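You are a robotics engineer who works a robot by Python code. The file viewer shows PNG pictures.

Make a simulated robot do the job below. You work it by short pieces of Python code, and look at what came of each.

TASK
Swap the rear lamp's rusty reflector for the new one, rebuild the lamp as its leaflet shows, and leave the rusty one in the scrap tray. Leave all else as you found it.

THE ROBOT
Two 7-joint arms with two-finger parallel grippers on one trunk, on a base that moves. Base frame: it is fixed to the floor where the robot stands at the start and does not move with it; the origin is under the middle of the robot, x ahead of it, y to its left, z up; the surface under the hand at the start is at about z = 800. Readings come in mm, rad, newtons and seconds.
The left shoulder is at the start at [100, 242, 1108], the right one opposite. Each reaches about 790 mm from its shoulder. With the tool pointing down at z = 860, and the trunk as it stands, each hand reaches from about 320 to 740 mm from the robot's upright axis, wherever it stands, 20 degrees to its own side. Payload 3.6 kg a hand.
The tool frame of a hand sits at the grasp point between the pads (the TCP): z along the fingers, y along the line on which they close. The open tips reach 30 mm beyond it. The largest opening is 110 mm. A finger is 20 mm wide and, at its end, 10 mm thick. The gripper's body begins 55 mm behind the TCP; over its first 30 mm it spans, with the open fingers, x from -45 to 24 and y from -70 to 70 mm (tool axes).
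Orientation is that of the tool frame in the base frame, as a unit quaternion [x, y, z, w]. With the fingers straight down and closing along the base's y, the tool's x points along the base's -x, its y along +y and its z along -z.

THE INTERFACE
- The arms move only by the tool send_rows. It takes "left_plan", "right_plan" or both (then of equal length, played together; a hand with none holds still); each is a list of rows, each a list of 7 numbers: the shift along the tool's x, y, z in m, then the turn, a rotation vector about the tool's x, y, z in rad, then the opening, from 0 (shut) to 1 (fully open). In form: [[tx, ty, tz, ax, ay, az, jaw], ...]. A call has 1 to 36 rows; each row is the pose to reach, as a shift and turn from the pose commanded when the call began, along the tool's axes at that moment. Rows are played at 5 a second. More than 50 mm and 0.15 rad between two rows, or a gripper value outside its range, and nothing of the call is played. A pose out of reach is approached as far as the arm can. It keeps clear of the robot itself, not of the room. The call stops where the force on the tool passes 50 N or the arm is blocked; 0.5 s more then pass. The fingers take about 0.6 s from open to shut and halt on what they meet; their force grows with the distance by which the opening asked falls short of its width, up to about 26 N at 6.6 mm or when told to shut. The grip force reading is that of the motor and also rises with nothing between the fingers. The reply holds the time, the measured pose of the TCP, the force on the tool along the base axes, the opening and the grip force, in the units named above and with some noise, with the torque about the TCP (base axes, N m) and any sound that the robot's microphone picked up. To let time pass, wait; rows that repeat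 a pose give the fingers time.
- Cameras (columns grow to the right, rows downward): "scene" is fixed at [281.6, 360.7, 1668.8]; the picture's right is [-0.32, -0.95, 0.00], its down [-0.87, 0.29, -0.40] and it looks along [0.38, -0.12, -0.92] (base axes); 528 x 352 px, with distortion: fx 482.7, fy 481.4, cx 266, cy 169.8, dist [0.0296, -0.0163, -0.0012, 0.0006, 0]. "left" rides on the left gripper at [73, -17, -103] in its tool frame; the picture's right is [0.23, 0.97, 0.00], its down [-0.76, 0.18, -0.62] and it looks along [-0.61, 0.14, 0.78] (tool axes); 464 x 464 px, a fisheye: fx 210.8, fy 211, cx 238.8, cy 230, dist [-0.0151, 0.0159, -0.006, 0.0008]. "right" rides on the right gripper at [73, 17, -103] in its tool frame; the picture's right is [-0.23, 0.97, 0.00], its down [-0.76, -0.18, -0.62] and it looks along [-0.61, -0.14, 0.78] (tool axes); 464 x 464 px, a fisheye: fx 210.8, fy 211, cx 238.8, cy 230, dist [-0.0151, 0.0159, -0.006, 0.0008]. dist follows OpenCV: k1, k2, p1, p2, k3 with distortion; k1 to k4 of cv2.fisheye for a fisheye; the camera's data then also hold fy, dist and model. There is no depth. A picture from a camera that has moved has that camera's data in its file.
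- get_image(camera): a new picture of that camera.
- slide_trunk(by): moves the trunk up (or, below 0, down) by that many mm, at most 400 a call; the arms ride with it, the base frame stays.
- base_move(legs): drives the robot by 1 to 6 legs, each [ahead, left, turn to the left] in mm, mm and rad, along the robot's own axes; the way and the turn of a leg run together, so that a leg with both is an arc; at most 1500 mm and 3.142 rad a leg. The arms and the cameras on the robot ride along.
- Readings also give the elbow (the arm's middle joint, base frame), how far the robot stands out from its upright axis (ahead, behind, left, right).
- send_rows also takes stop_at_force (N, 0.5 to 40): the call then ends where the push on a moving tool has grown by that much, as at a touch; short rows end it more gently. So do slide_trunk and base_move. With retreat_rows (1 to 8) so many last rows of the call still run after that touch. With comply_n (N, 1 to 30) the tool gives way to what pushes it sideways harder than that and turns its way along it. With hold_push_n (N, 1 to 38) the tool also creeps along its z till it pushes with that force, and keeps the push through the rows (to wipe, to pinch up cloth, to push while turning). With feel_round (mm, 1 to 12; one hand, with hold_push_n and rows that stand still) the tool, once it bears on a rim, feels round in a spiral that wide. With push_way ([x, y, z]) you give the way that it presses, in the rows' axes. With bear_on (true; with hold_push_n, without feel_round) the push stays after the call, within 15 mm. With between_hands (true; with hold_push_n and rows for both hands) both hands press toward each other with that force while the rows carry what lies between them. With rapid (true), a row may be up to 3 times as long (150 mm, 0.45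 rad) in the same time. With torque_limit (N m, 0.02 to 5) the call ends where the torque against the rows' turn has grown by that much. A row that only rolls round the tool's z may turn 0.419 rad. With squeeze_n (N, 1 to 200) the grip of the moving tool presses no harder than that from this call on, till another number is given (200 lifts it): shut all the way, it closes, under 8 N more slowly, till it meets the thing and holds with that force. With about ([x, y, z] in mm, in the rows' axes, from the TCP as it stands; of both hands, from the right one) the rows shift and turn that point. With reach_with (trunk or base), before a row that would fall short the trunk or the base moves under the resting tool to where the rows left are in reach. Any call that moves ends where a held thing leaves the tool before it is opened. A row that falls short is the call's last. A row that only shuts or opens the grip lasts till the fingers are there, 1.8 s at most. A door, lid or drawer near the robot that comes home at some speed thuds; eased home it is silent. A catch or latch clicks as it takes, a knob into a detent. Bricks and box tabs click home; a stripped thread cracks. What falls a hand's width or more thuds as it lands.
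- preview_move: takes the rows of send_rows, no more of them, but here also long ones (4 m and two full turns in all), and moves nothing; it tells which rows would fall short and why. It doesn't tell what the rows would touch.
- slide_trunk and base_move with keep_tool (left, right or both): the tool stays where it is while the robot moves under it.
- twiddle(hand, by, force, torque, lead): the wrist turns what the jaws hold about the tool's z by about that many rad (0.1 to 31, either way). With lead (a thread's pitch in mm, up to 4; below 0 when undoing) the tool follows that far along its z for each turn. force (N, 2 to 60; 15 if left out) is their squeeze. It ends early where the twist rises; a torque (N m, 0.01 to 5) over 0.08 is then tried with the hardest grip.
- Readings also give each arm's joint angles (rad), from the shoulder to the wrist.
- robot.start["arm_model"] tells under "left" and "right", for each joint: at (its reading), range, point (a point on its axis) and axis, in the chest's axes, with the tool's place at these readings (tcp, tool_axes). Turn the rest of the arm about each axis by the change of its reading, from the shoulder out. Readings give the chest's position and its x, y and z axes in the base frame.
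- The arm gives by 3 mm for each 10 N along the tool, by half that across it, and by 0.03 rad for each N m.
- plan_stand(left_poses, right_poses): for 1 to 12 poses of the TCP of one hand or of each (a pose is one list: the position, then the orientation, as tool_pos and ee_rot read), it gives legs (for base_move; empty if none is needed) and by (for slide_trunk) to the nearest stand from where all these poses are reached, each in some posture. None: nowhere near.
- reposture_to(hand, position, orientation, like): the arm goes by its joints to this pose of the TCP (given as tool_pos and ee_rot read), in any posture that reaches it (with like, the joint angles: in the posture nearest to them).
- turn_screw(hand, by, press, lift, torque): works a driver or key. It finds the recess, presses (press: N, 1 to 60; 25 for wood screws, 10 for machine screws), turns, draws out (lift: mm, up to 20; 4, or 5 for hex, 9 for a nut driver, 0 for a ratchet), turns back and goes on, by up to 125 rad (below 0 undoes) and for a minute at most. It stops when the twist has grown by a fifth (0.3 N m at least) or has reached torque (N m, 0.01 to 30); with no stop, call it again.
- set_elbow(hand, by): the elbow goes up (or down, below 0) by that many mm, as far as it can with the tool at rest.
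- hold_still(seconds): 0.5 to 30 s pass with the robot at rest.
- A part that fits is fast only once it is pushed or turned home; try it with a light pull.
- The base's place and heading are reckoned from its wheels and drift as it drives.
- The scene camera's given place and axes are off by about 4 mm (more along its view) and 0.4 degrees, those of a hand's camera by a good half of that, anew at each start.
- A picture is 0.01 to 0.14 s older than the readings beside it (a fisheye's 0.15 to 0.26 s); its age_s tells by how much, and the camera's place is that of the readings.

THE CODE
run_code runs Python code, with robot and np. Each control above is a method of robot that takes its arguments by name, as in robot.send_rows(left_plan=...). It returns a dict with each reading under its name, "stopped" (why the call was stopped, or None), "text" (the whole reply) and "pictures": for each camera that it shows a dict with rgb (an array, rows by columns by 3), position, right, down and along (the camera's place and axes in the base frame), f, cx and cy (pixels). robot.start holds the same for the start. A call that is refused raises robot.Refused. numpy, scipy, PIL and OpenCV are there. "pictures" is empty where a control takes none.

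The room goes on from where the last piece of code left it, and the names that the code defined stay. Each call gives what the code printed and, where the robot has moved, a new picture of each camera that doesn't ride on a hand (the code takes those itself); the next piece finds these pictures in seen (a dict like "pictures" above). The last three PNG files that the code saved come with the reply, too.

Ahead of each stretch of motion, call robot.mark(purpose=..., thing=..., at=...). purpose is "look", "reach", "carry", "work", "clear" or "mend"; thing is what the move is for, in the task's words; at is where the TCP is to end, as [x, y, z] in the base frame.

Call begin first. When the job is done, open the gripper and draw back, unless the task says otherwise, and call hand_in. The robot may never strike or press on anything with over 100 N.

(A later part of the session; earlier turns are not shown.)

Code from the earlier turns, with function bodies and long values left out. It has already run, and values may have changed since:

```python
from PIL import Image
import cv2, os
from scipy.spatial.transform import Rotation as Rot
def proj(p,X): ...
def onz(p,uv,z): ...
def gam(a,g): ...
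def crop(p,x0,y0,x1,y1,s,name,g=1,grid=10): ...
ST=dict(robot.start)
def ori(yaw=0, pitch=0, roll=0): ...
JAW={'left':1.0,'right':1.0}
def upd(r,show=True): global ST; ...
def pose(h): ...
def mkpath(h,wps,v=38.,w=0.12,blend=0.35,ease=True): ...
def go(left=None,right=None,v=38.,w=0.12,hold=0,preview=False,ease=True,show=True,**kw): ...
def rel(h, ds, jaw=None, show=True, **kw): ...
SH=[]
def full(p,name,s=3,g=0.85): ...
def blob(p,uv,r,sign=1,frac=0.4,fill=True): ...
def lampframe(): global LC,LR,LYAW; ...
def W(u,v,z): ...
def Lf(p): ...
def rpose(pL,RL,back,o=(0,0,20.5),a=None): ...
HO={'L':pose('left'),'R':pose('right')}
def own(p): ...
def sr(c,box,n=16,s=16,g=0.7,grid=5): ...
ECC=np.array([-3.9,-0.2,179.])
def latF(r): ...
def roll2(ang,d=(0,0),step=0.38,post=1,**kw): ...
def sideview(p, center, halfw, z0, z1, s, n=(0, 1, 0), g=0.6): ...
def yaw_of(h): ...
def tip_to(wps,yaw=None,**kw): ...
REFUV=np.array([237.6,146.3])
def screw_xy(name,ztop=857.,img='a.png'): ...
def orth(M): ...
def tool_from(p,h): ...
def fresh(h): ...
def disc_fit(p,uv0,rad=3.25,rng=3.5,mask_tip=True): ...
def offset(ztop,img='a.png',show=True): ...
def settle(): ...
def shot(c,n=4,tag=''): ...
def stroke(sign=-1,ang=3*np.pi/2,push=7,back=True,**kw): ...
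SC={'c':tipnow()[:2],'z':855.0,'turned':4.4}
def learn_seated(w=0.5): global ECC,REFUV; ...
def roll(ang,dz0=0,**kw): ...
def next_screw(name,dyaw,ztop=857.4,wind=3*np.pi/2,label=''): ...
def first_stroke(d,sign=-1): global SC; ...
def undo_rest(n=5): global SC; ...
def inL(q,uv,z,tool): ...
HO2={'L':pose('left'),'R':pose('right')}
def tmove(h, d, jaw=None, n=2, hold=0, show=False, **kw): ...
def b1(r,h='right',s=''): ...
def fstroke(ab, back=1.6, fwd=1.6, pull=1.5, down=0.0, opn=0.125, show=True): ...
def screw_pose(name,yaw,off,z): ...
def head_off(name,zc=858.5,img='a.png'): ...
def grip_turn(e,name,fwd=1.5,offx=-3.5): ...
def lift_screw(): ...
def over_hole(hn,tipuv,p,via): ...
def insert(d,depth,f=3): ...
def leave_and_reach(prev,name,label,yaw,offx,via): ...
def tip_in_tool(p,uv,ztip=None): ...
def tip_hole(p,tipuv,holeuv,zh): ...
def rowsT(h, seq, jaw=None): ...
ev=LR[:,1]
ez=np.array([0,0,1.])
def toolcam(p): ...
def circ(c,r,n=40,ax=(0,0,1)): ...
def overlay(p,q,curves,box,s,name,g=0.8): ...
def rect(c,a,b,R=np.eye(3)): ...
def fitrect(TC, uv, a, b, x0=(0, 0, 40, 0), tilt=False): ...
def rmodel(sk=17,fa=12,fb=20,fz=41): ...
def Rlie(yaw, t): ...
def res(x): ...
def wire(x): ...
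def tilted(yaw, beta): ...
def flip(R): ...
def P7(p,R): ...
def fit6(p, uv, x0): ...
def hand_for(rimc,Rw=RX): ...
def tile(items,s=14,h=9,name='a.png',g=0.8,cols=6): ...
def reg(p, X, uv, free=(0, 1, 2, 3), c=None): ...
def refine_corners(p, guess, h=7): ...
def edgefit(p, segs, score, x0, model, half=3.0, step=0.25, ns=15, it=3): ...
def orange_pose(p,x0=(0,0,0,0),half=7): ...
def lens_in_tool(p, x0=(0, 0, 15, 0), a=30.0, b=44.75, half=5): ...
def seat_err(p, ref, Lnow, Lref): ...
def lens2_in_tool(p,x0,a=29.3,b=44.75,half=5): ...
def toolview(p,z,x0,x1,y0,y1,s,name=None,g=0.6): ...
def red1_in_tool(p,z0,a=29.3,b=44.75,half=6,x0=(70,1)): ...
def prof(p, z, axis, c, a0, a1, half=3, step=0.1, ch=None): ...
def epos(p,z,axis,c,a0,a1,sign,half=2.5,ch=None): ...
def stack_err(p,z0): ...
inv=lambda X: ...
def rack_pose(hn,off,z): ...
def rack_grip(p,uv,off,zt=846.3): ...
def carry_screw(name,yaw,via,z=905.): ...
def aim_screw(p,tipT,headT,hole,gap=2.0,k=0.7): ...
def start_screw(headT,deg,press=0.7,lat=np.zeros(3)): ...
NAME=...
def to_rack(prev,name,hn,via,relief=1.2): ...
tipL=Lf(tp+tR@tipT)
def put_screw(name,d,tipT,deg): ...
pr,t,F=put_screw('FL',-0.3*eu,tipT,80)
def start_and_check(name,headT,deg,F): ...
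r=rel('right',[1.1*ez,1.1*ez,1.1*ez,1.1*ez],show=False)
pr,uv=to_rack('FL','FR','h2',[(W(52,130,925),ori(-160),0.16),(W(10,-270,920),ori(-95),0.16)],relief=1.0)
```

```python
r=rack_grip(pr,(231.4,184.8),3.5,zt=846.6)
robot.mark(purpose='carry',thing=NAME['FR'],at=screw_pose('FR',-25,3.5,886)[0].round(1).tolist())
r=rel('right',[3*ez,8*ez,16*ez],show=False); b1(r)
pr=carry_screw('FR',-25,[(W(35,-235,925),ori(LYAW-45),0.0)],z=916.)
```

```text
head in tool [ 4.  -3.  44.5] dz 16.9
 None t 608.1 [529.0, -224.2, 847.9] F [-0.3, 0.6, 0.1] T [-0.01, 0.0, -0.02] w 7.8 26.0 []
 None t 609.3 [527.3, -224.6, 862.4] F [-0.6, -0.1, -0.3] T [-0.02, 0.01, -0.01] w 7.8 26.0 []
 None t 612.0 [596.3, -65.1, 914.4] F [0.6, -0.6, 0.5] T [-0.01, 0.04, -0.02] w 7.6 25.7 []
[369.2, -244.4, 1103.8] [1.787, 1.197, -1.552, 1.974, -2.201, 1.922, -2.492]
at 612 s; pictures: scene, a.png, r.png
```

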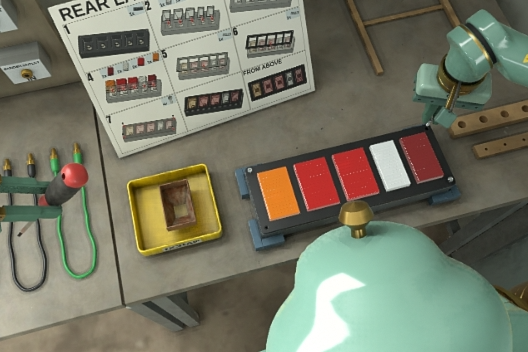

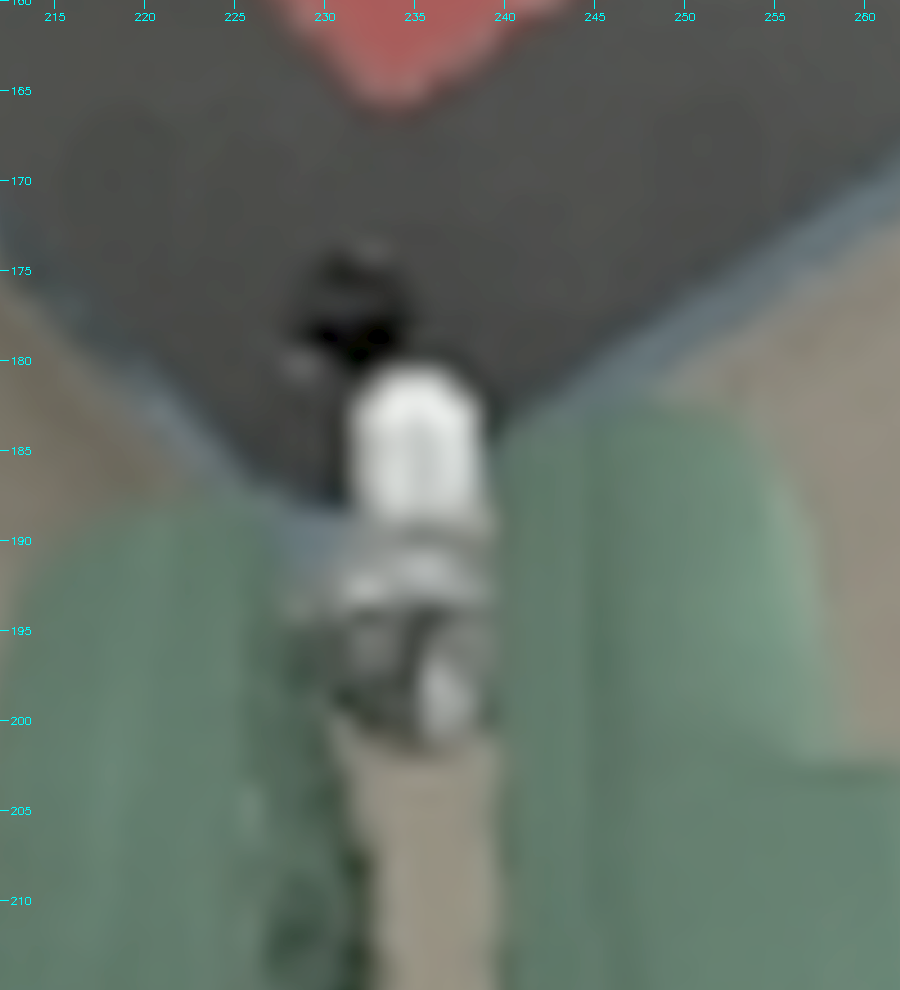

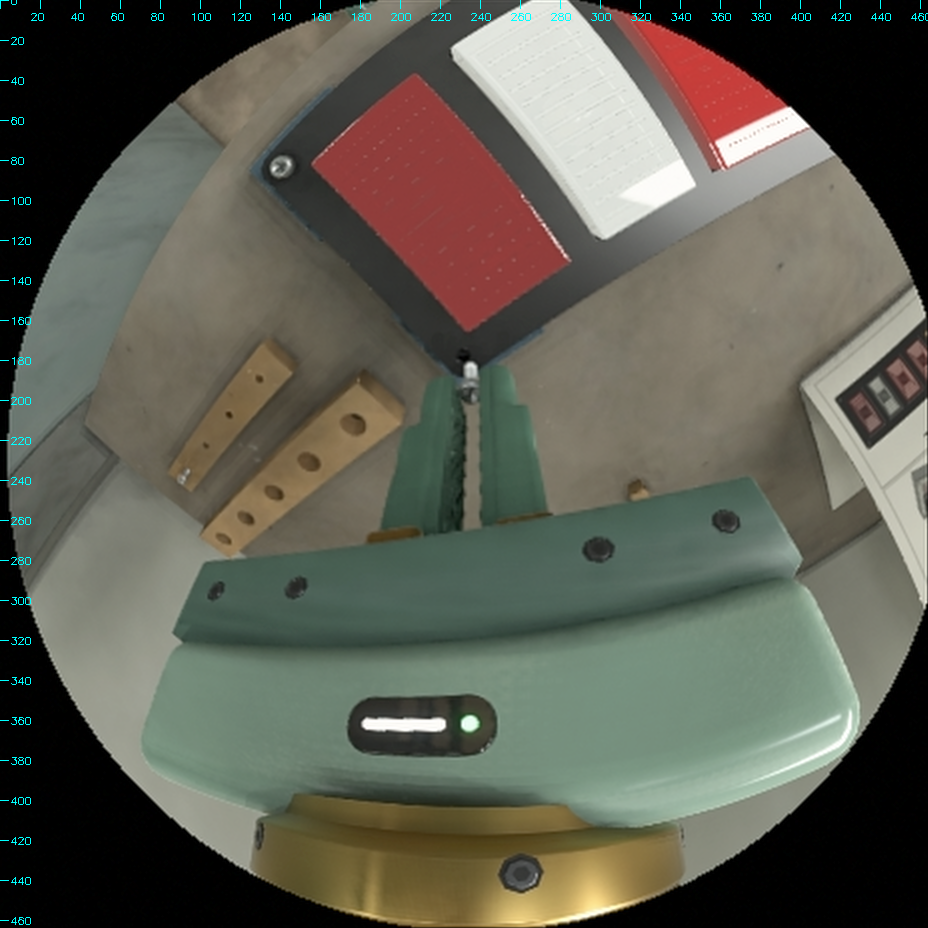

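```python
q=own(pr); tp,tR=pr['tool']
Hh=onz(q,(231.4,177.3),853.7); uvR=blob(pr,(140.8,83.2),10,frac=0.25); Rf_=onz(q,uvR,859); print(Lf(Hh).round(1),uvR,Lf(Rf_).round(1))
tipT=tip_in_tool(pr,(235.1,183.5),45.5); headT=tip_in_tool(pr,(235.2,196),27.5); print(tipT.round(1),headT.round(1))
r=aim_screw(pr,tipT,headT,Hh,gap=2.5,k=0.5); b1(r)
pr=shot('right',5); q=own(pr); tp,tR=pr['tool']
uv2=blob(pr,proj(q,Rf_),11,frac=0.25); R2=onz(q,uv2,859); H2=Hh+R2-Rf_; print(uv2,'hole',Lf(H2).round(1),'tip',Lf(tp+tR@tipT).round(1))
overlay(pr,q,[circ(H2,2.8)],(222,170,247,205),28,'a.png',g=0.5)
```

```text
[  53.  -177.8  853.7] [140.34044428  83.04180577] [ -56.2 -176.5  859. ]
[ 3.9 -0.1 45.5] [ 2.8  0.  27.5]
shift [-1.4 -3.9 14.3] tilt [-0.2 -1.6  0. ]
 None t 613.3 [595.3, -69.1, 901.0] F [-0.1, -0.4, -0.6] T [-0.01, 0.0, 0.01] w 7.6 26.1 []
[133.80886978  80.08048785] hole [  53.3 -176.2  853.7] tip [  53.3 -175.5  856. ]
at 614 s; pictures: scene, a.png
```

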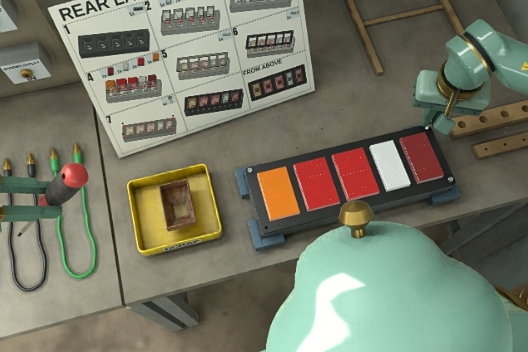

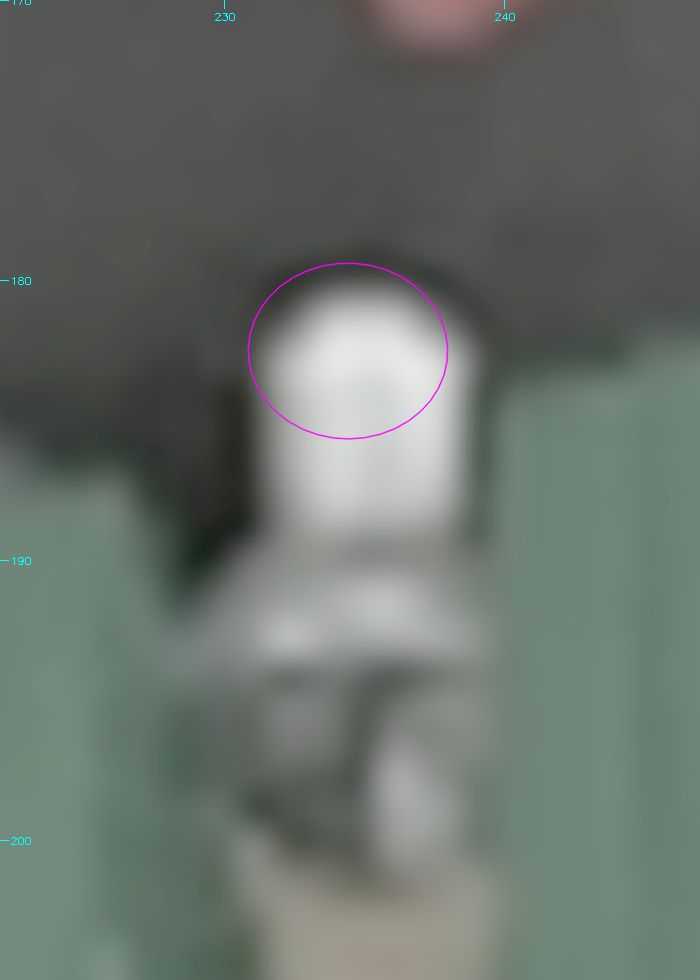

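```python
pprev=[p for p in SH if p['cam']=='right'][-2]
c1=onz(own(pprev),(233.7,166.2),864.5); c2=onz(q,(237.8,171.8),864.5); H3=Hh+c2-c1; T3=tp+tR@tipT; print(Lf(H3).round(1),Lf(T3).round(1))
d=(0.7*H3+0.3*H2-T3)*[1,1,0]; print(d@LR)
pr,t,F=put_screw('FR',d,tipT,65)
```

```text
[  53.7 -176.2  853.7] [  53.3 -175.5  856. ]
[ 0.2166121  -0.63761232  0.        ]
stopped in row 9 ( [595.7, -69.0, 885.9]
tip [  54.3 -175.9  839.5] [ 0.21  2.99 -1.08]
at 617 s; pictures: scene, a.png
```

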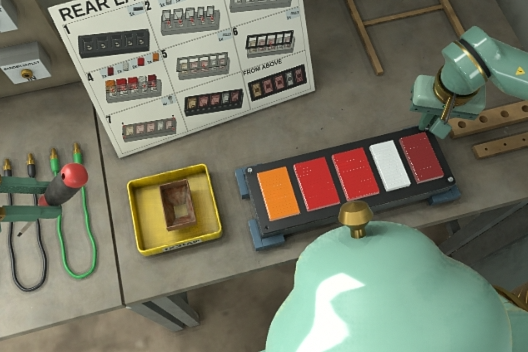

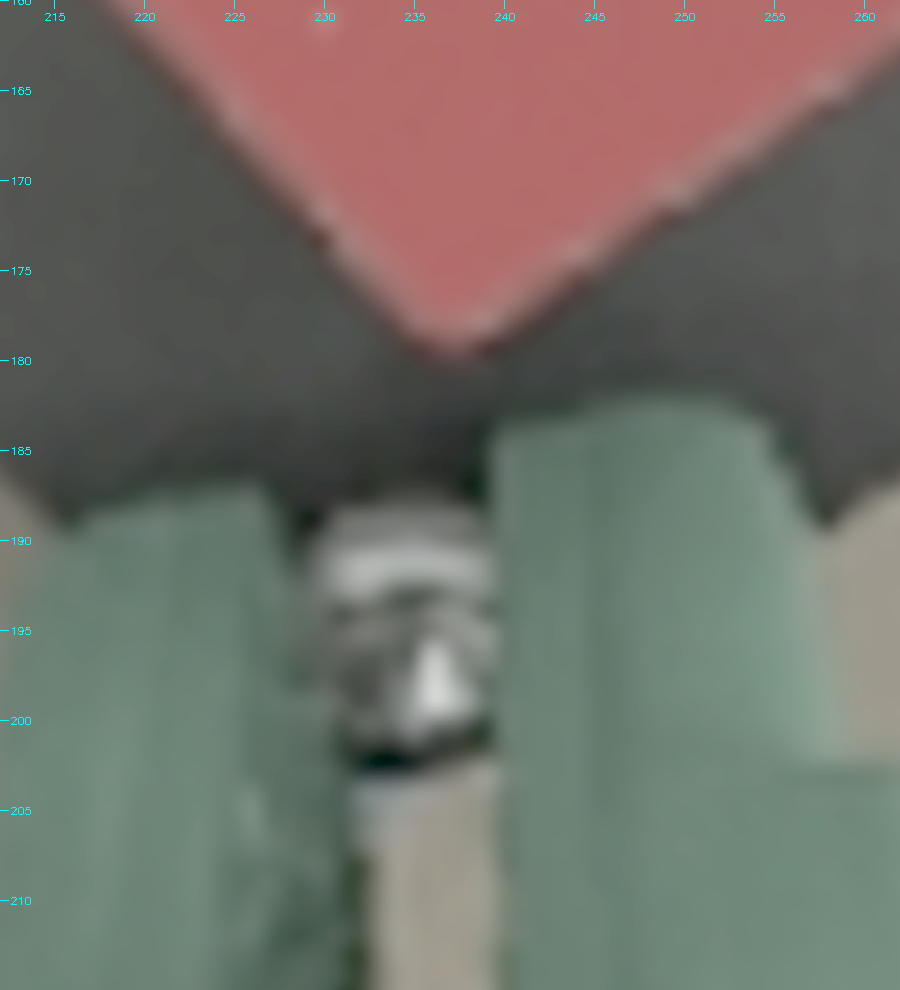

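```python
def start_and_check(name,headT,deg,F):
    robot.mark(purpose='work',thing=NAME[name],at=ST['right_tool_pos'])
    r=start_screw(headT,deg,float(np.clip((2.5-F[2])/3,0.3,1.2)),np.array([F[0],F[1],0])*0.2)
    fz=r['right_mean force'][2]; up=float(np.clip((fz+3.0)/2.4+0.3,1,3.0))
    r=rel('right',[up/2*ez,up*ez,up*ez,up*ez],show=False); b1(r); print(r.get('right_mean force'))
    return r['right_mean force'][2]
fz=start_and_check('FR',tip_in_tool(pr,(235,196),26.5),65,F)
pr=shot('right',5); crop(pr,212,160,262,215,18,'a.png',g=0.5,grid=5)
```

```text
None t 618.7 [593.2, -71.7, 884.5] F [-0.8, 2.8, 3.8] T [0.05, 0.01, 0.01] w 7.7 25.7 []
[0.94, 2.25, 3.11]
 None t 619.6 [593.3, -71.7, 884.6] F [0.2, 3.2, -3.7] T [0.1, -0.04, 0.03] w 7.7 25.3 []
[0.32, 2.46, -3.78]
at 620 s; pictures: scene, a.png
```

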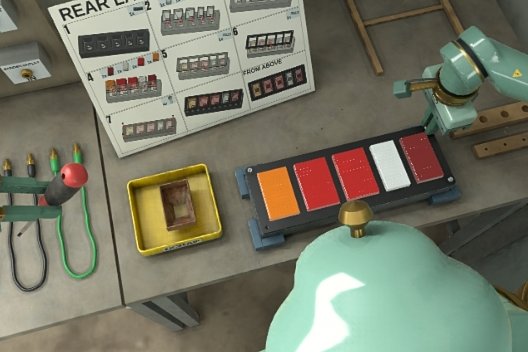

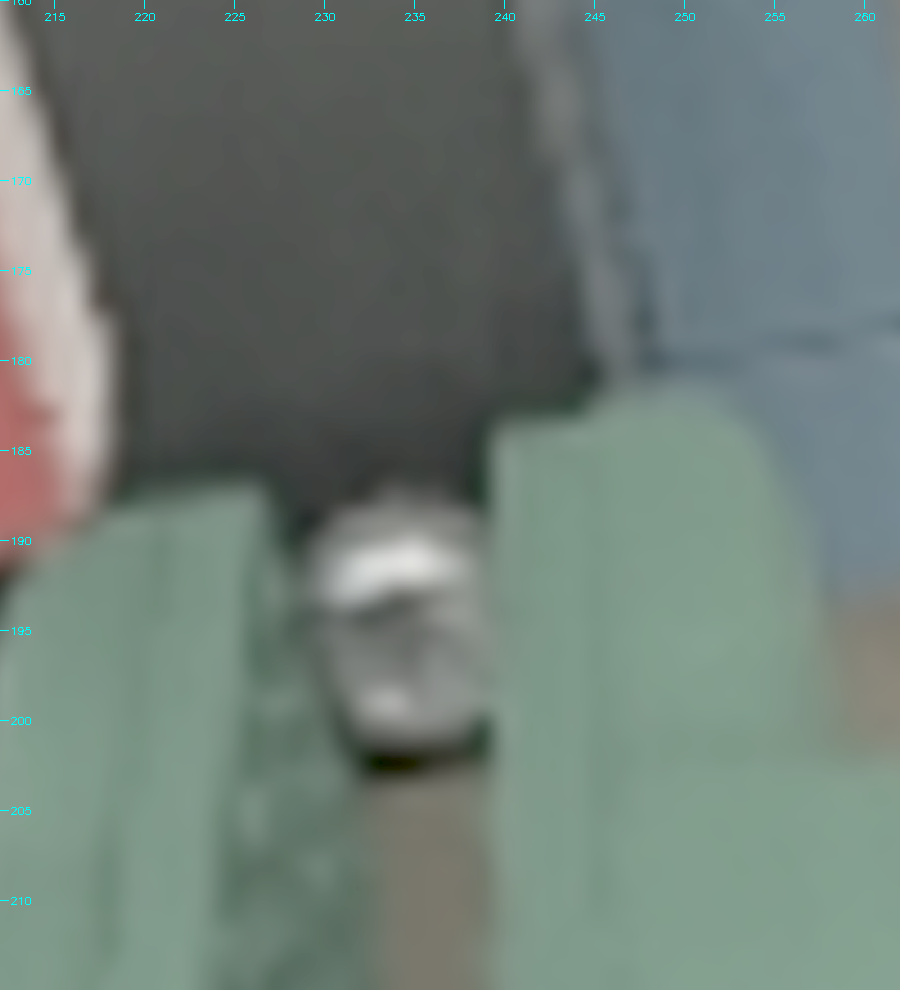

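```python
pr,uv=to_rack('FR','NL','h4',[(W(35,-260,912),ori(-91),0.16)],relief=1.0)
```

```text
None t 623.7 [523.9, -297.9, 861.7] F [-0.2, -0.6, -0.7] T [0.01, 0.02, 0.01] w 17.9 0.0 []
[239.3, -277.2, 1103.6] [1.503, 1.625, -1.456, 1.656, -2.066, 1.662, -2.046]
[234.4332147  189.21578473]
at 624 s; pictures: scene, a.png
```

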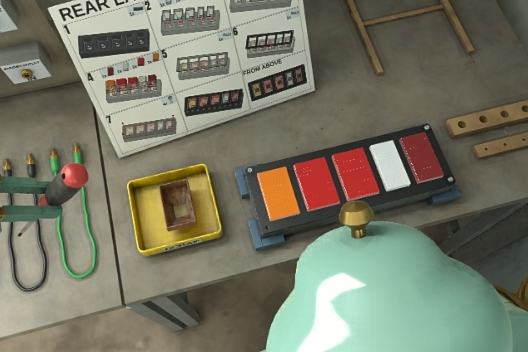

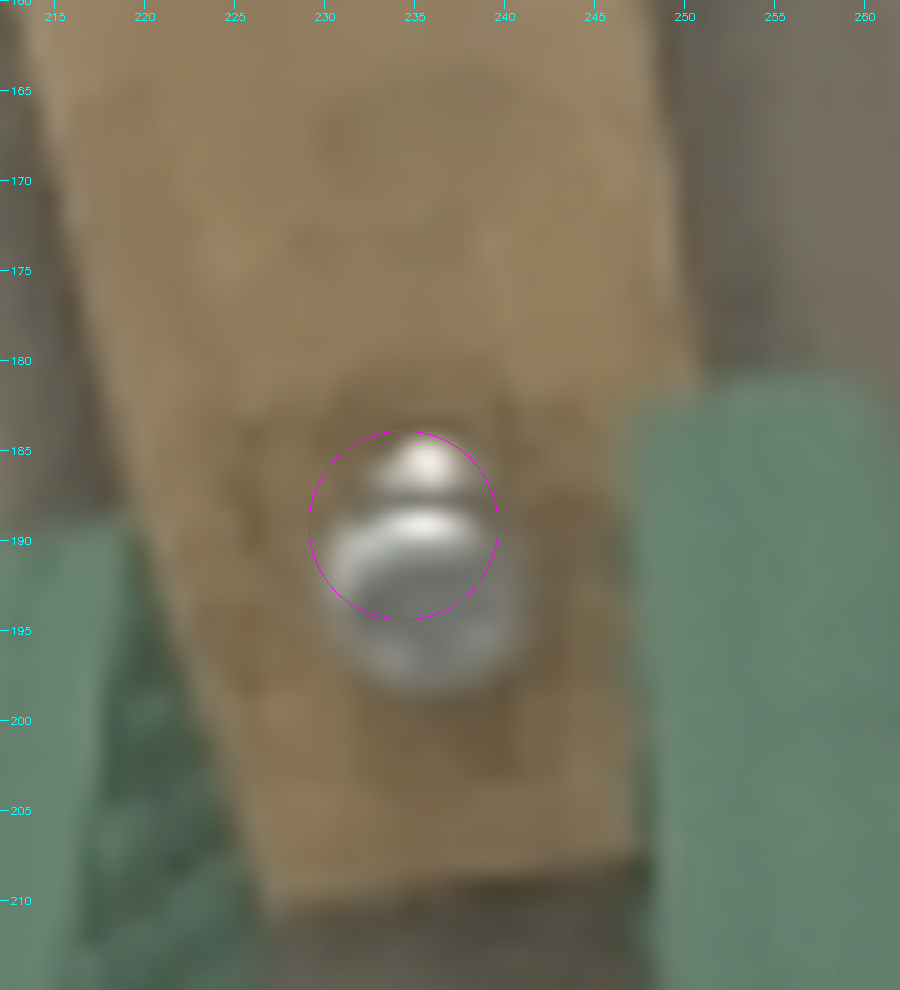

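```python
r=rack_grip(pr,(235.5,193.0),-3.5,zt=846.4)
robot.mark(purpose='carry',thing=NAME['NL'],at=screw_pose('NL',-12,-3.5,886)[0].round(1).tolist())
r=rel('right',[3*ez,8*ez,16*ez],show=False); b1(r)
pr=carry_screw('NL',-12,[(W(0,-300,932),ori(LYAW-84),0.0),(W(-40,130,934),ori(LYAW-22),0.0)],z=917.)
```

```text
head in tool [-2.4 -1.3 41.7] dz 14.3
 None t 625.7 [522.7, -295.9, 847.0] F [-0.6, -1.0, 0.0] T [0.03, -0.01, -0.02] w 7.9 25.8 []
 None t 626.8 [523.8, -297.4, 863.0] F [-0.7, -0.4, -0.1] T [0.02, -0.01, 0.0] w 7.9 25.9 []
 None t 631.4 [504.2, 287.7, 916.0] F [-0.6, -0.2, -0.2] T [0.02, 0.01, -0.03] w 7.9 26.6 []
[538.9, 2.9, 1088.8] [1.749, 0.199, -1.517, 1.997, -2.255, 1.998, -1.731]
at 632 s; pictures: scene, a.png, r.png
```

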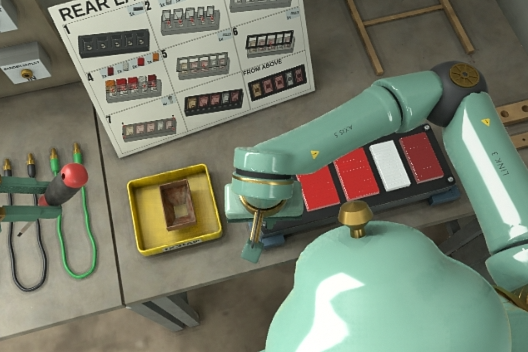

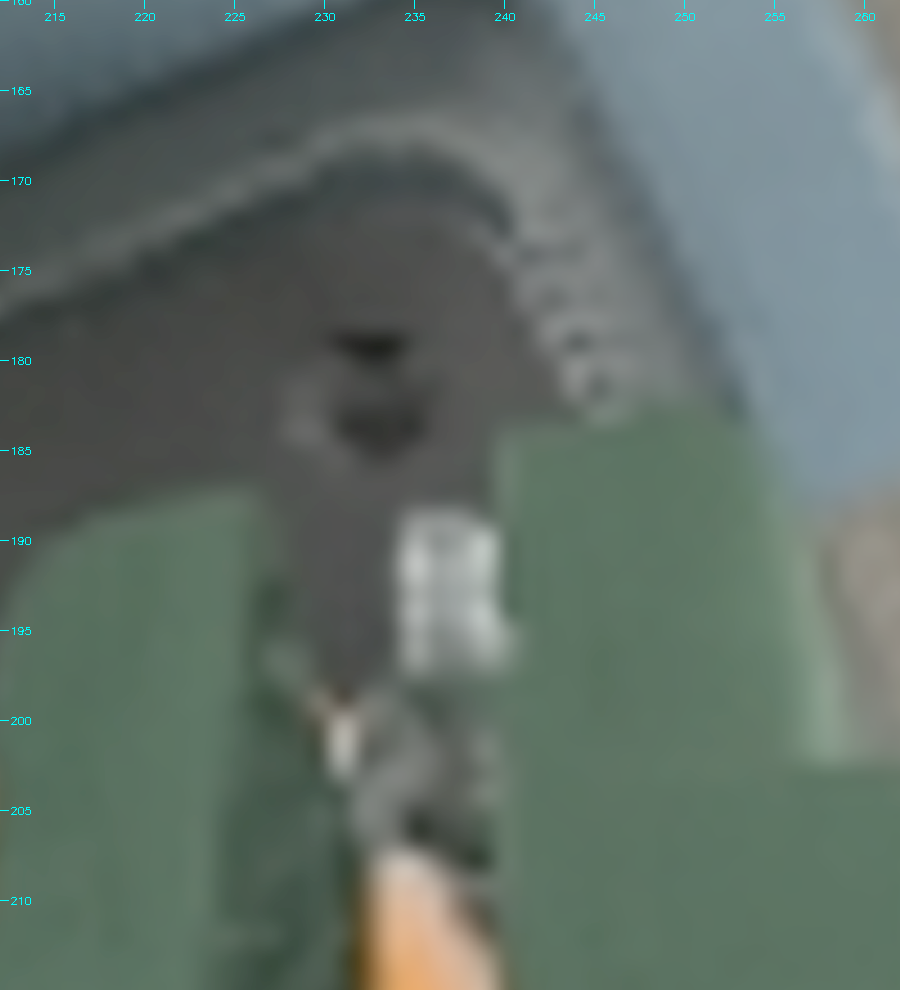

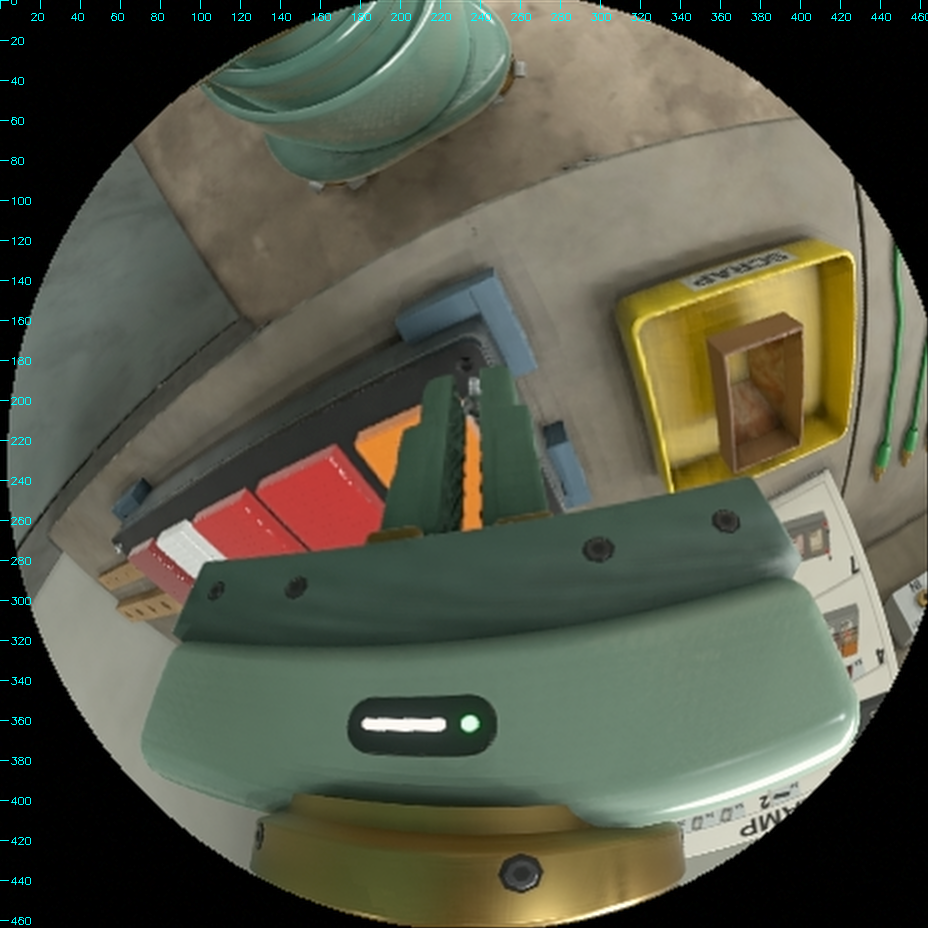

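```python
q=own(pr); tp,tR=pr['tool']; pprev=pr
Hh=onz(q,(232.7,182.0),853.7); print(Lf(Hh).round(1))
tipT=tip_in_tool(pr,(237.2,191.2),45.5); headT=tip_in_tool(pr,(237,203.3),27.5); print(tipT.round(1),headT.round(1))
r=aim_screw(pr,tipT,headT,Hh,gap=2.5,k=0.5); b1(r)
pr=shot('right',5); q=own(pr); tp,tR=pr['tool']
def planeshift(pa,pb,z,u0,u1,v0,v1,s=6):
    def tv(p):
        us=u1-np.arange(int((u1-u0)*s))/s; vs=v1-np.arange(int((v1-v0)*s))/s; V,U=np.meshgrid(vs,us)
        X=LC+np.stack([U,V,np.full_like(U,z)],-1)@LR.T; uv=proj(own(p),X).astype(np.float32)
        return cv2.remap(p['rgb'],uv[...,0],uv[...,1],cv2.INTER_CUBIC)
    return tv(pa),tv(pb)
A,B=planeshift(pprev,pr,853.7,-80,-30,140,195,12)
for im,X in ((A,Lf(Hh)),(B,Lf(tp+tR@tipT))):
    cv2.circle(im,(int((195-X[1])*12),int((-30-X[0])*12)),30,(255,0,255),1)
    for k in range(0,660,60): cv2.line(im,(k,590),(k,600),(0,255,255),1); cv2.line(im,(0,k),(10,k),(0,255,255),1)
Image.fromarray(gam(np.hstack([A,B]),0.55)).save('a.png'); print('tip',Lf(tp+tR@tipT).round(1))
```

```text
[-54.8 168.1 853.7]
[-3.1 -0.1 45.5] [-3.4 -0.2 27.5]
shift [ 0.9 -3.9 14.6] tilt [ 0.1 -0.6  0. ]
 None t 632.6 [501.4, 283.6, 902.4] F [1.0, -0.3, 0.0] T [0.03, 0.02, -0.01] w 7.9 25.8 []
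tip [-56.3 168.8 857. ]
at 633 s; pictures: scene, a.png
```

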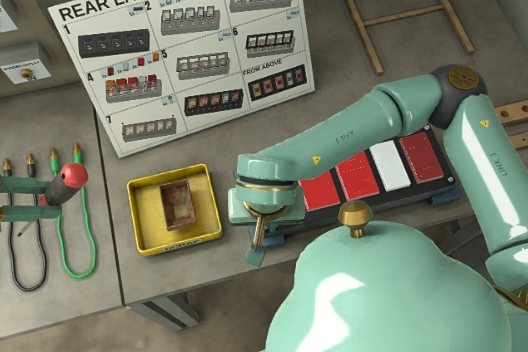

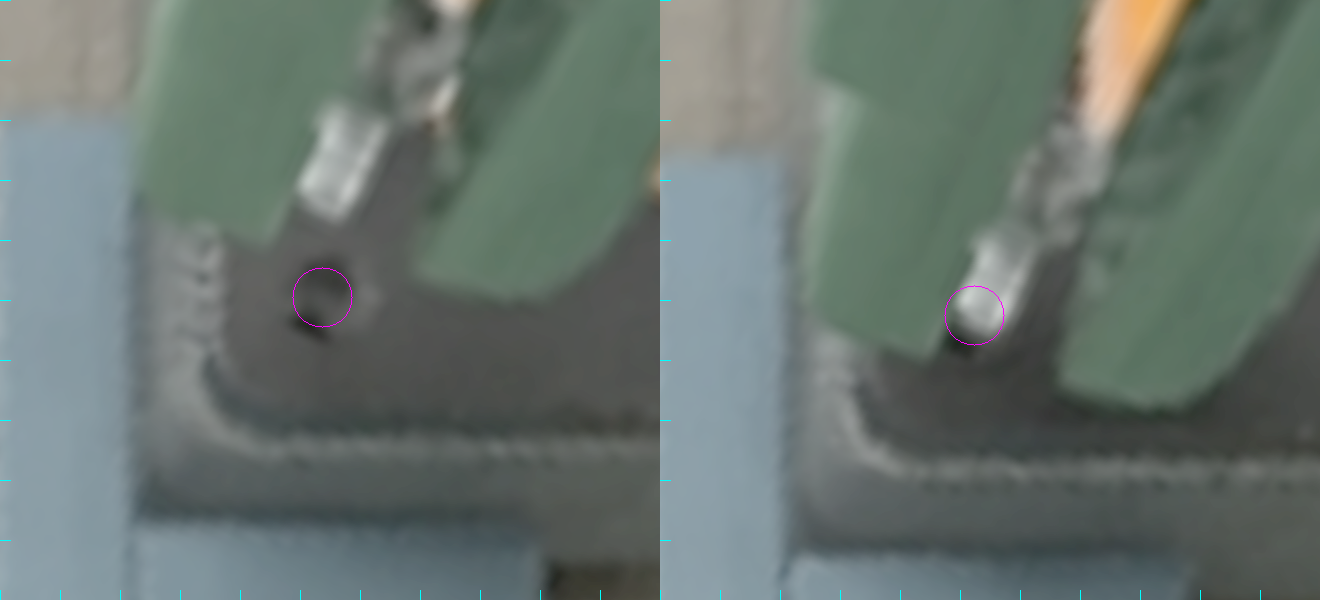

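```python
pr,t,F=put_screw('NL',0.35*ev,tipT,75)
if t[2]<842:
    fz=start_and_check('NL',tip_in_tool(pr,(237,203.8),26.5),75,F)
    pr=shot('right',5); crop(pr,212,160,262,215,18,'b.png',g=0.5,grid=5)
print(SC,ECC,REFUV); print(HO); print(HO2)
```

```text
stopped in row 9 ( [501.8, 284.6, 885.5]
tip [-55.9 168.7 839.9] [-1.01  0.05 -1.94]
 None t 638.5 [505.0, 289.0, 884.5] F [1.7, 3.1, 1.4] T [0.06, -0.02, -0.02] w 7.9 25.6 []
[0.5, 2.71, 1.32]
 None t 639.3 [504.9, 288.9, 884.6] F [1.3, 3.1, -4.4] T [0.11, -0.06, -0.02] w 7.9 26.0 []
[1.6, 1.97, -3.2]
{'c': array([484.23742897, -57.27459297]), 'z': np.float64(857.5939974794335), 'turned': 28.26194490192345} [  2.21610069   1.25268204 179.        ] [237.8  142.25]
{'L': (array([ 600. ,  400.1, 1050.1]), array([[-0.00152845,  0.999992  ,  0.00369709],
       [ 0.70614502,  0.00369709, -0.70805759],
       [-0.70806559,  0.00152845, -0.70614502]])), 'R': (array([ 596.8,  344.4, 1075.5]), array([[-1.        ,  0.        ,  0.        ],
       [ 0.        ,  0.71433484,  0.69980407],
       [ 0.        ,  0.69980407, -0.71433484]]))}
{'L': (array([ 603.6,  401.4, 1045.6]), array([[-0.00108714,  0.999996  , -0.00260994],
       [ 0.70429701, -0.00108714, -0.7099046 ],
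       [-0.7099046 , -0.00260994, -0.70429302]])), 'R': (array([ 601.1,  343.5, 1071.6]), array([[-0.99999201,  0.00150293, -0.00370537],
       [-0.00150293,  0.71744833,  0.6966101 ],
       [ 0.00370537,  0.6966101 , -0.71744033]]))}
at 640 s; pictures: scene, a.png, b.png
```

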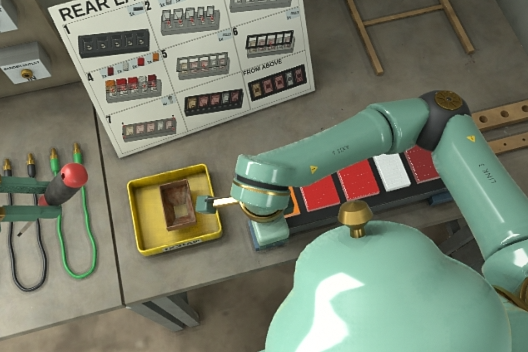

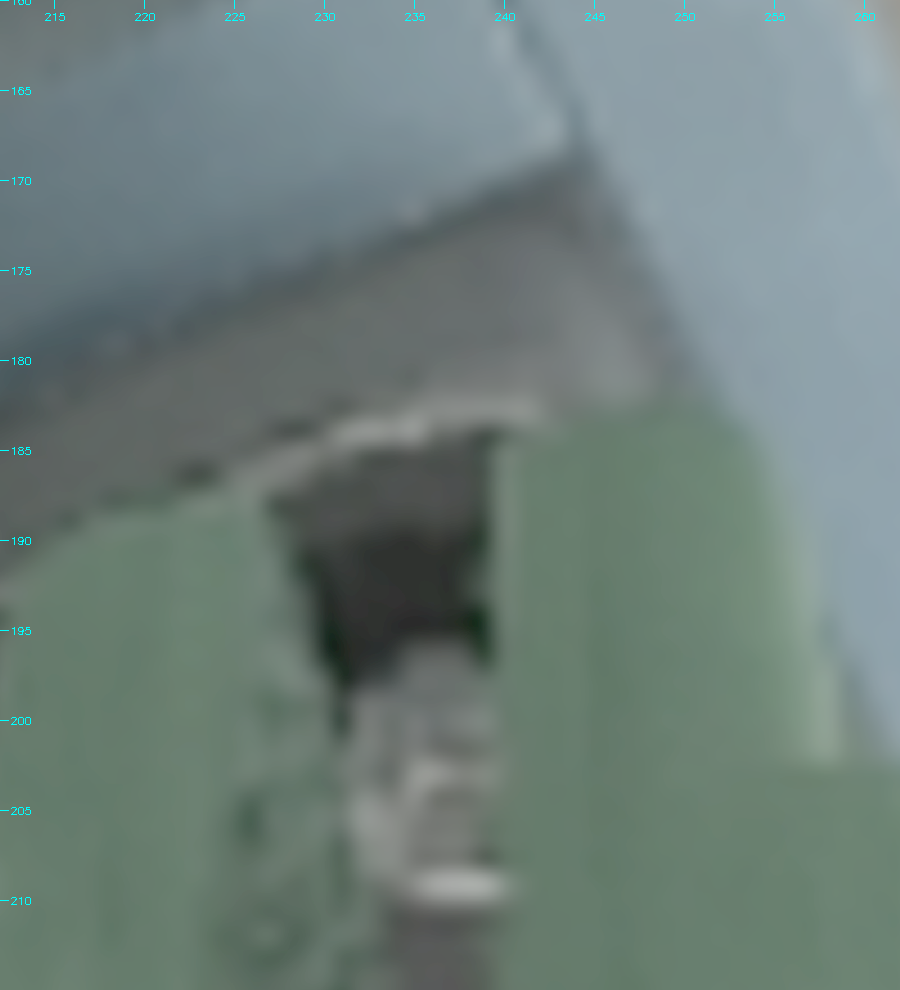

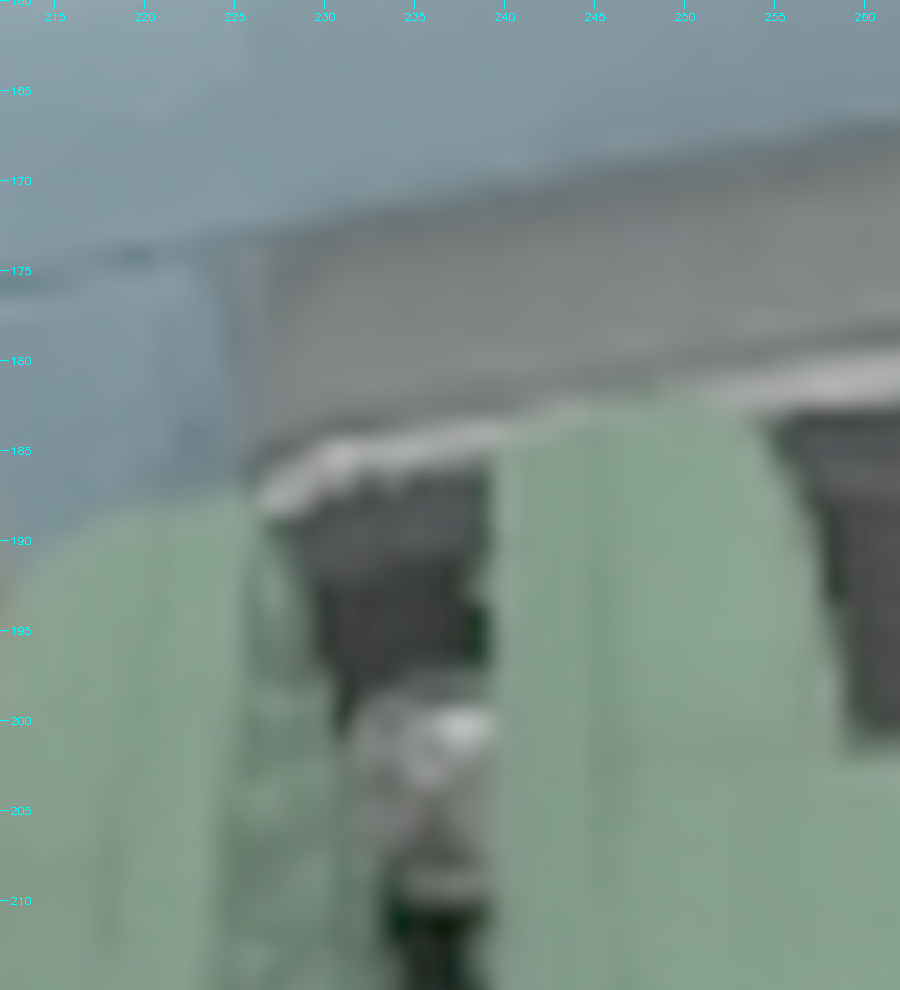

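```python
pLh=np.array([600,430,1050.]); RLh=ori(-90,45)
pPre,RR=rpose(pLh,RLh,138); pGr,_=rpose(pLh,RLh,57); print(pPre,pGr,RR.round(2))
p0,R0=pose('right'); pL0,RL0=pose('left')
def slerp(A,B,s): return Rot.from_rotvec(Rot.from_matrix(B@A.T).as_rotvec()*s).as_matrix()@A
rpath=[(p0+24*ez,R0,0.13,20),(np.array([535,275,1010.]),slerp(R0,RR,0.4),0.3),(pPre-RR[:,2]*25+np.array([-8,0,0]),slerp(R0,RR,0.9),0.5),(pPre,RR,0.5)]
lpath=[(pLh,RLh,0.0,14)]
HR=mkpath('right',rpath); HL=mkpath('left',lpath); n=max(HR[1],HL[1])
def boxd(X,lo,hi): return np.linalg.norm(np.maximum(np.maximum(np.array(lo)-X,X-np.array(hi)),0),axis=-1).min()
for i in range(n):
    a=HR[0]((i+1)/n); b=HL[0]((i+1)/n); D=b[0]+np.linspace(-90,122,30)[:,None]*b[1][:,0]+21*b[1][:,2]; X=(D-a[0])@a[1]
    print(i,a[0].round(),b[0].round(),'fingers',round(boxd(X,(-10,-45,-55),(10,45,30))-15),'body',round(boxd(X,(-45,-70,-200),(95,70,-55))-15))
go(right=rpath+[(pGr,RR,0.5)],left=lpath,preview=True)
```

```text
[ 600.          317.92357518 1133.08504679] [ 600.          375.19922446 1075.80939751] [[-1.   -0.   -0.  ]
 [-0.    0.71  0.71]
 [ 0.    0.71 -0.71]]
0 [505. 286. 893.] [ 588.  583. 1051.] fingers 246 body 109
1 [506. 286. 908.] [ 588.  576. 1051.] fingers 232 body 103
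2 [510. 284. 925.] [ 589.  567. 1051.] fingers 214 body 97
3 [515. 283. 942.] [ 590.  557. 1051.] fingers 196 body 92
4 [519. 281. 958.] [ 590.  547. 1051.] fingers 180 body 87
5 [524. 279. 975.] [ 591.  537. 1051.] fingers 165 body 83
6 [529. 277. 992.] [ 592.  527. 1051.] fingers 151 body 78
7 [ 535.  276. 1008.] [ 593.  518. 1051.] fingers 137 body 76
8 [ 542.  278. 1026.] [ 594.  508. 1051.] fingers 118 body 78
9 [ 549.  281. 1045.] [ 595.  498. 1050.] fingers 95 body 81
10 [ 557.  285. 1064.] [ 595.  488. 1050.] fingers 72 body 85
11 [ 564.  288. 1082.] [ 596.  478. 1050.] fingers 49 body 91
12 [ 572.  291. 1101.] [ 597.  468. 1050.] fingers 32 body 99
13 [ 579.  295. 1120.] [ 598.  458. 1050.] fingers 26 body 109
14 [ 587.  298. 1138.] [ 599.  448. 1050.] fingers 31 body 116
15 [ 594.  305. 1144.] [ 599.  439. 1050.] fingers 26 body 111
16 [ 598.  314. 1137.] [ 600.  433. 1050.] fingers 10 body 95
17 [ 600.  318. 1133.] [ 600.  430. 1050.] fingers 3 body 88
20 rows; every row is in reach
at 640 s; pictures: scene
```

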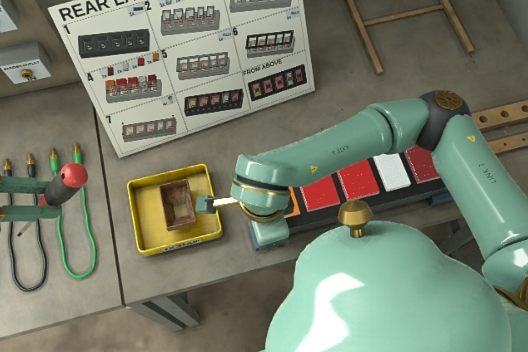

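```python
robot.mark(purpose='clear',thing=NAME['NL'],at=(p0+25*ez).round(1).tolist())
rows=rowsT('right',[(-1.0*ez,0),(-1.0*ez,0)]); rows[0][6]=0; rows[1][6]=0.13
upd(robot.send_rows(right_plan=rows),False); JAW['right']=0.13
robot.mark(purpose='reach',thing='screwdriver',at=pGr.round(1).tolist())
r=go(right=rpath,left=lpath)
pr=shot('right'); pl=shot('left'); ps=shot('scene'); full(pr,'r.png',s=2); full(pl,'l.png',s=2)
cand=[(i,np.round(p['tool'][0],1)) for i,p in enumerate(SH[:60]) if p['cam']=='right' and p['tool'][0][2]>1040 and abs(p['tool'][1][1,2]-0.7)<0.05]; print(cand)
```

```text
stopped: None t 644.9
  left [599.8, 428.4, 1050.1] F [0.3, -0.2, -0.8] T [0.01, 0.02, 0.0] w 26.4 24.7 q [1.29, 0.82, -0.62, 1.97, 2.45, -1.86, 0.09] elb [440.5, 736.4, 1016.3]
  right [598.9, 319.7, 1132.7] F [-0.2, -0.4, 0.0] T [-0.01, 0.01, -0.02] w 54.7 0.1 q [1.75, 0.34, -0.97, 1.74, -1.89, 1.66, -2.22] elb [531.4, -44.1, 1105.4]
  > left joints allow a turn about the tool's z of: [3.84, -3.665]
  > right joints allow a turn about the tool's z of: [5.76, -0.698]
[(16, array([ 599.7,  288.6, 1133. ])), (18, array([ 597.1,  344.8, 1075.1])), (22, array([ 597.4,  345.6, 1075.2]))]
at 645 s; pictures: scene, r.png, l.png
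```

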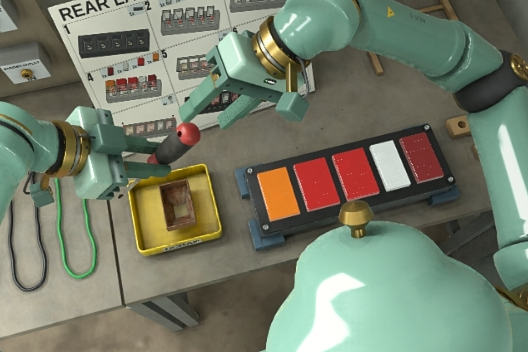

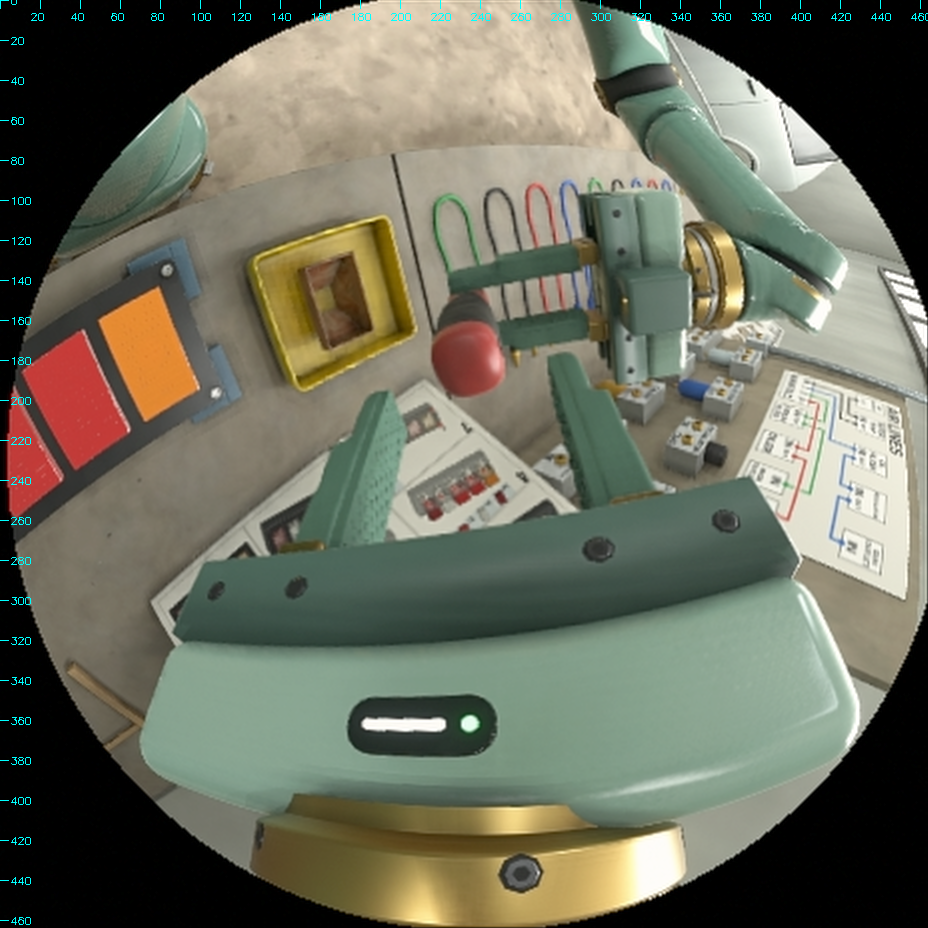

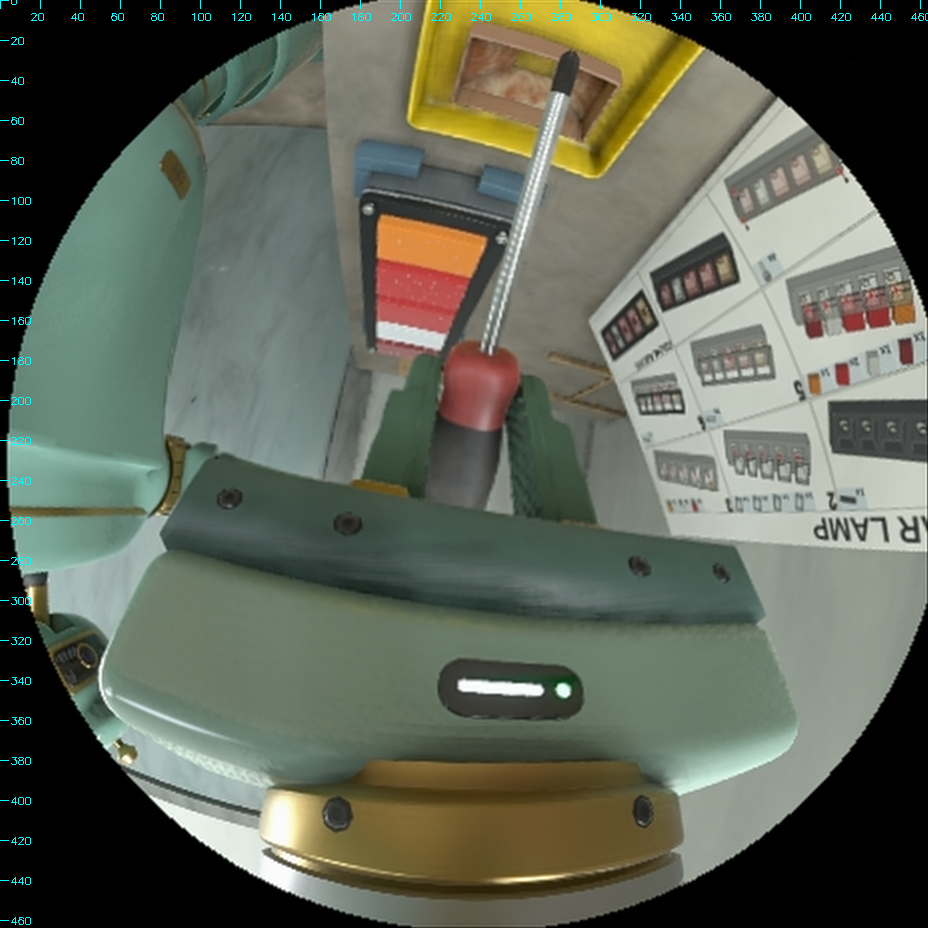

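```python
ims=[crop(p,205,130,275,235,7,None,g=0.7,grid=10) for p in (SH[16],pr,SH[18])]; Image.fromarray(np.hstack(ims)).save('a.png')
def butt(p):
    im=p['rgb'].astype(np.float32); m=((im[...,0]-im[...,1])>45); m[:158]=0; m[215:]=0; m[:,:205]=0; m[:,265:]=0
    ys,xs=np.nonzero(m); return xs.mean().round(2),ys.mean().round(2),m.sum()
print(butt(SH[16]),butt(pr))
for i in (15,17,19,20,21): print(i,SH[i]['cam'],SH[i]['tool'][0].round(1))
tL=pl['tool']; tRr=pr['tool']
print('L tcp in R',((tL[0]-tRr[0])@tRr[1]).round(1), 'before',((SH[15]['tool'][0]-SH[16]['tool'][0])@SH[16]['tool'][1]).round(1))
tipL=tip_in_tool(pl,(286,25.5),21); tipL0=tip_in_tool(SH[15],(284.5,25),21); print('tip in L',tipL.round(1),tipL0.round(1))
Image.fromarray(np.hstack([crop(p,215,15,305,235,4,None,g=0.7,grid=10) for p in (SH[15],pl)])).save('b.png')
```

```text
(np.float64(238.43), np.float64(177.67), np.int64(992)) (np.float64(235.01), np.float64(178.97), np.int64(1020))
15 left [ 598.7  399.2 1049. ]
Traceback (most recent call last):
  File "code193", line 6, in <module>
    for i in (15,17,19,20,21): print(i,SH[i]['cam'],SH[i]['tool'][0].round(1))
                                                    ~~~~~^^^^^^^^
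KeyError: 'tool'
at 645 s; pictures: a.png
```

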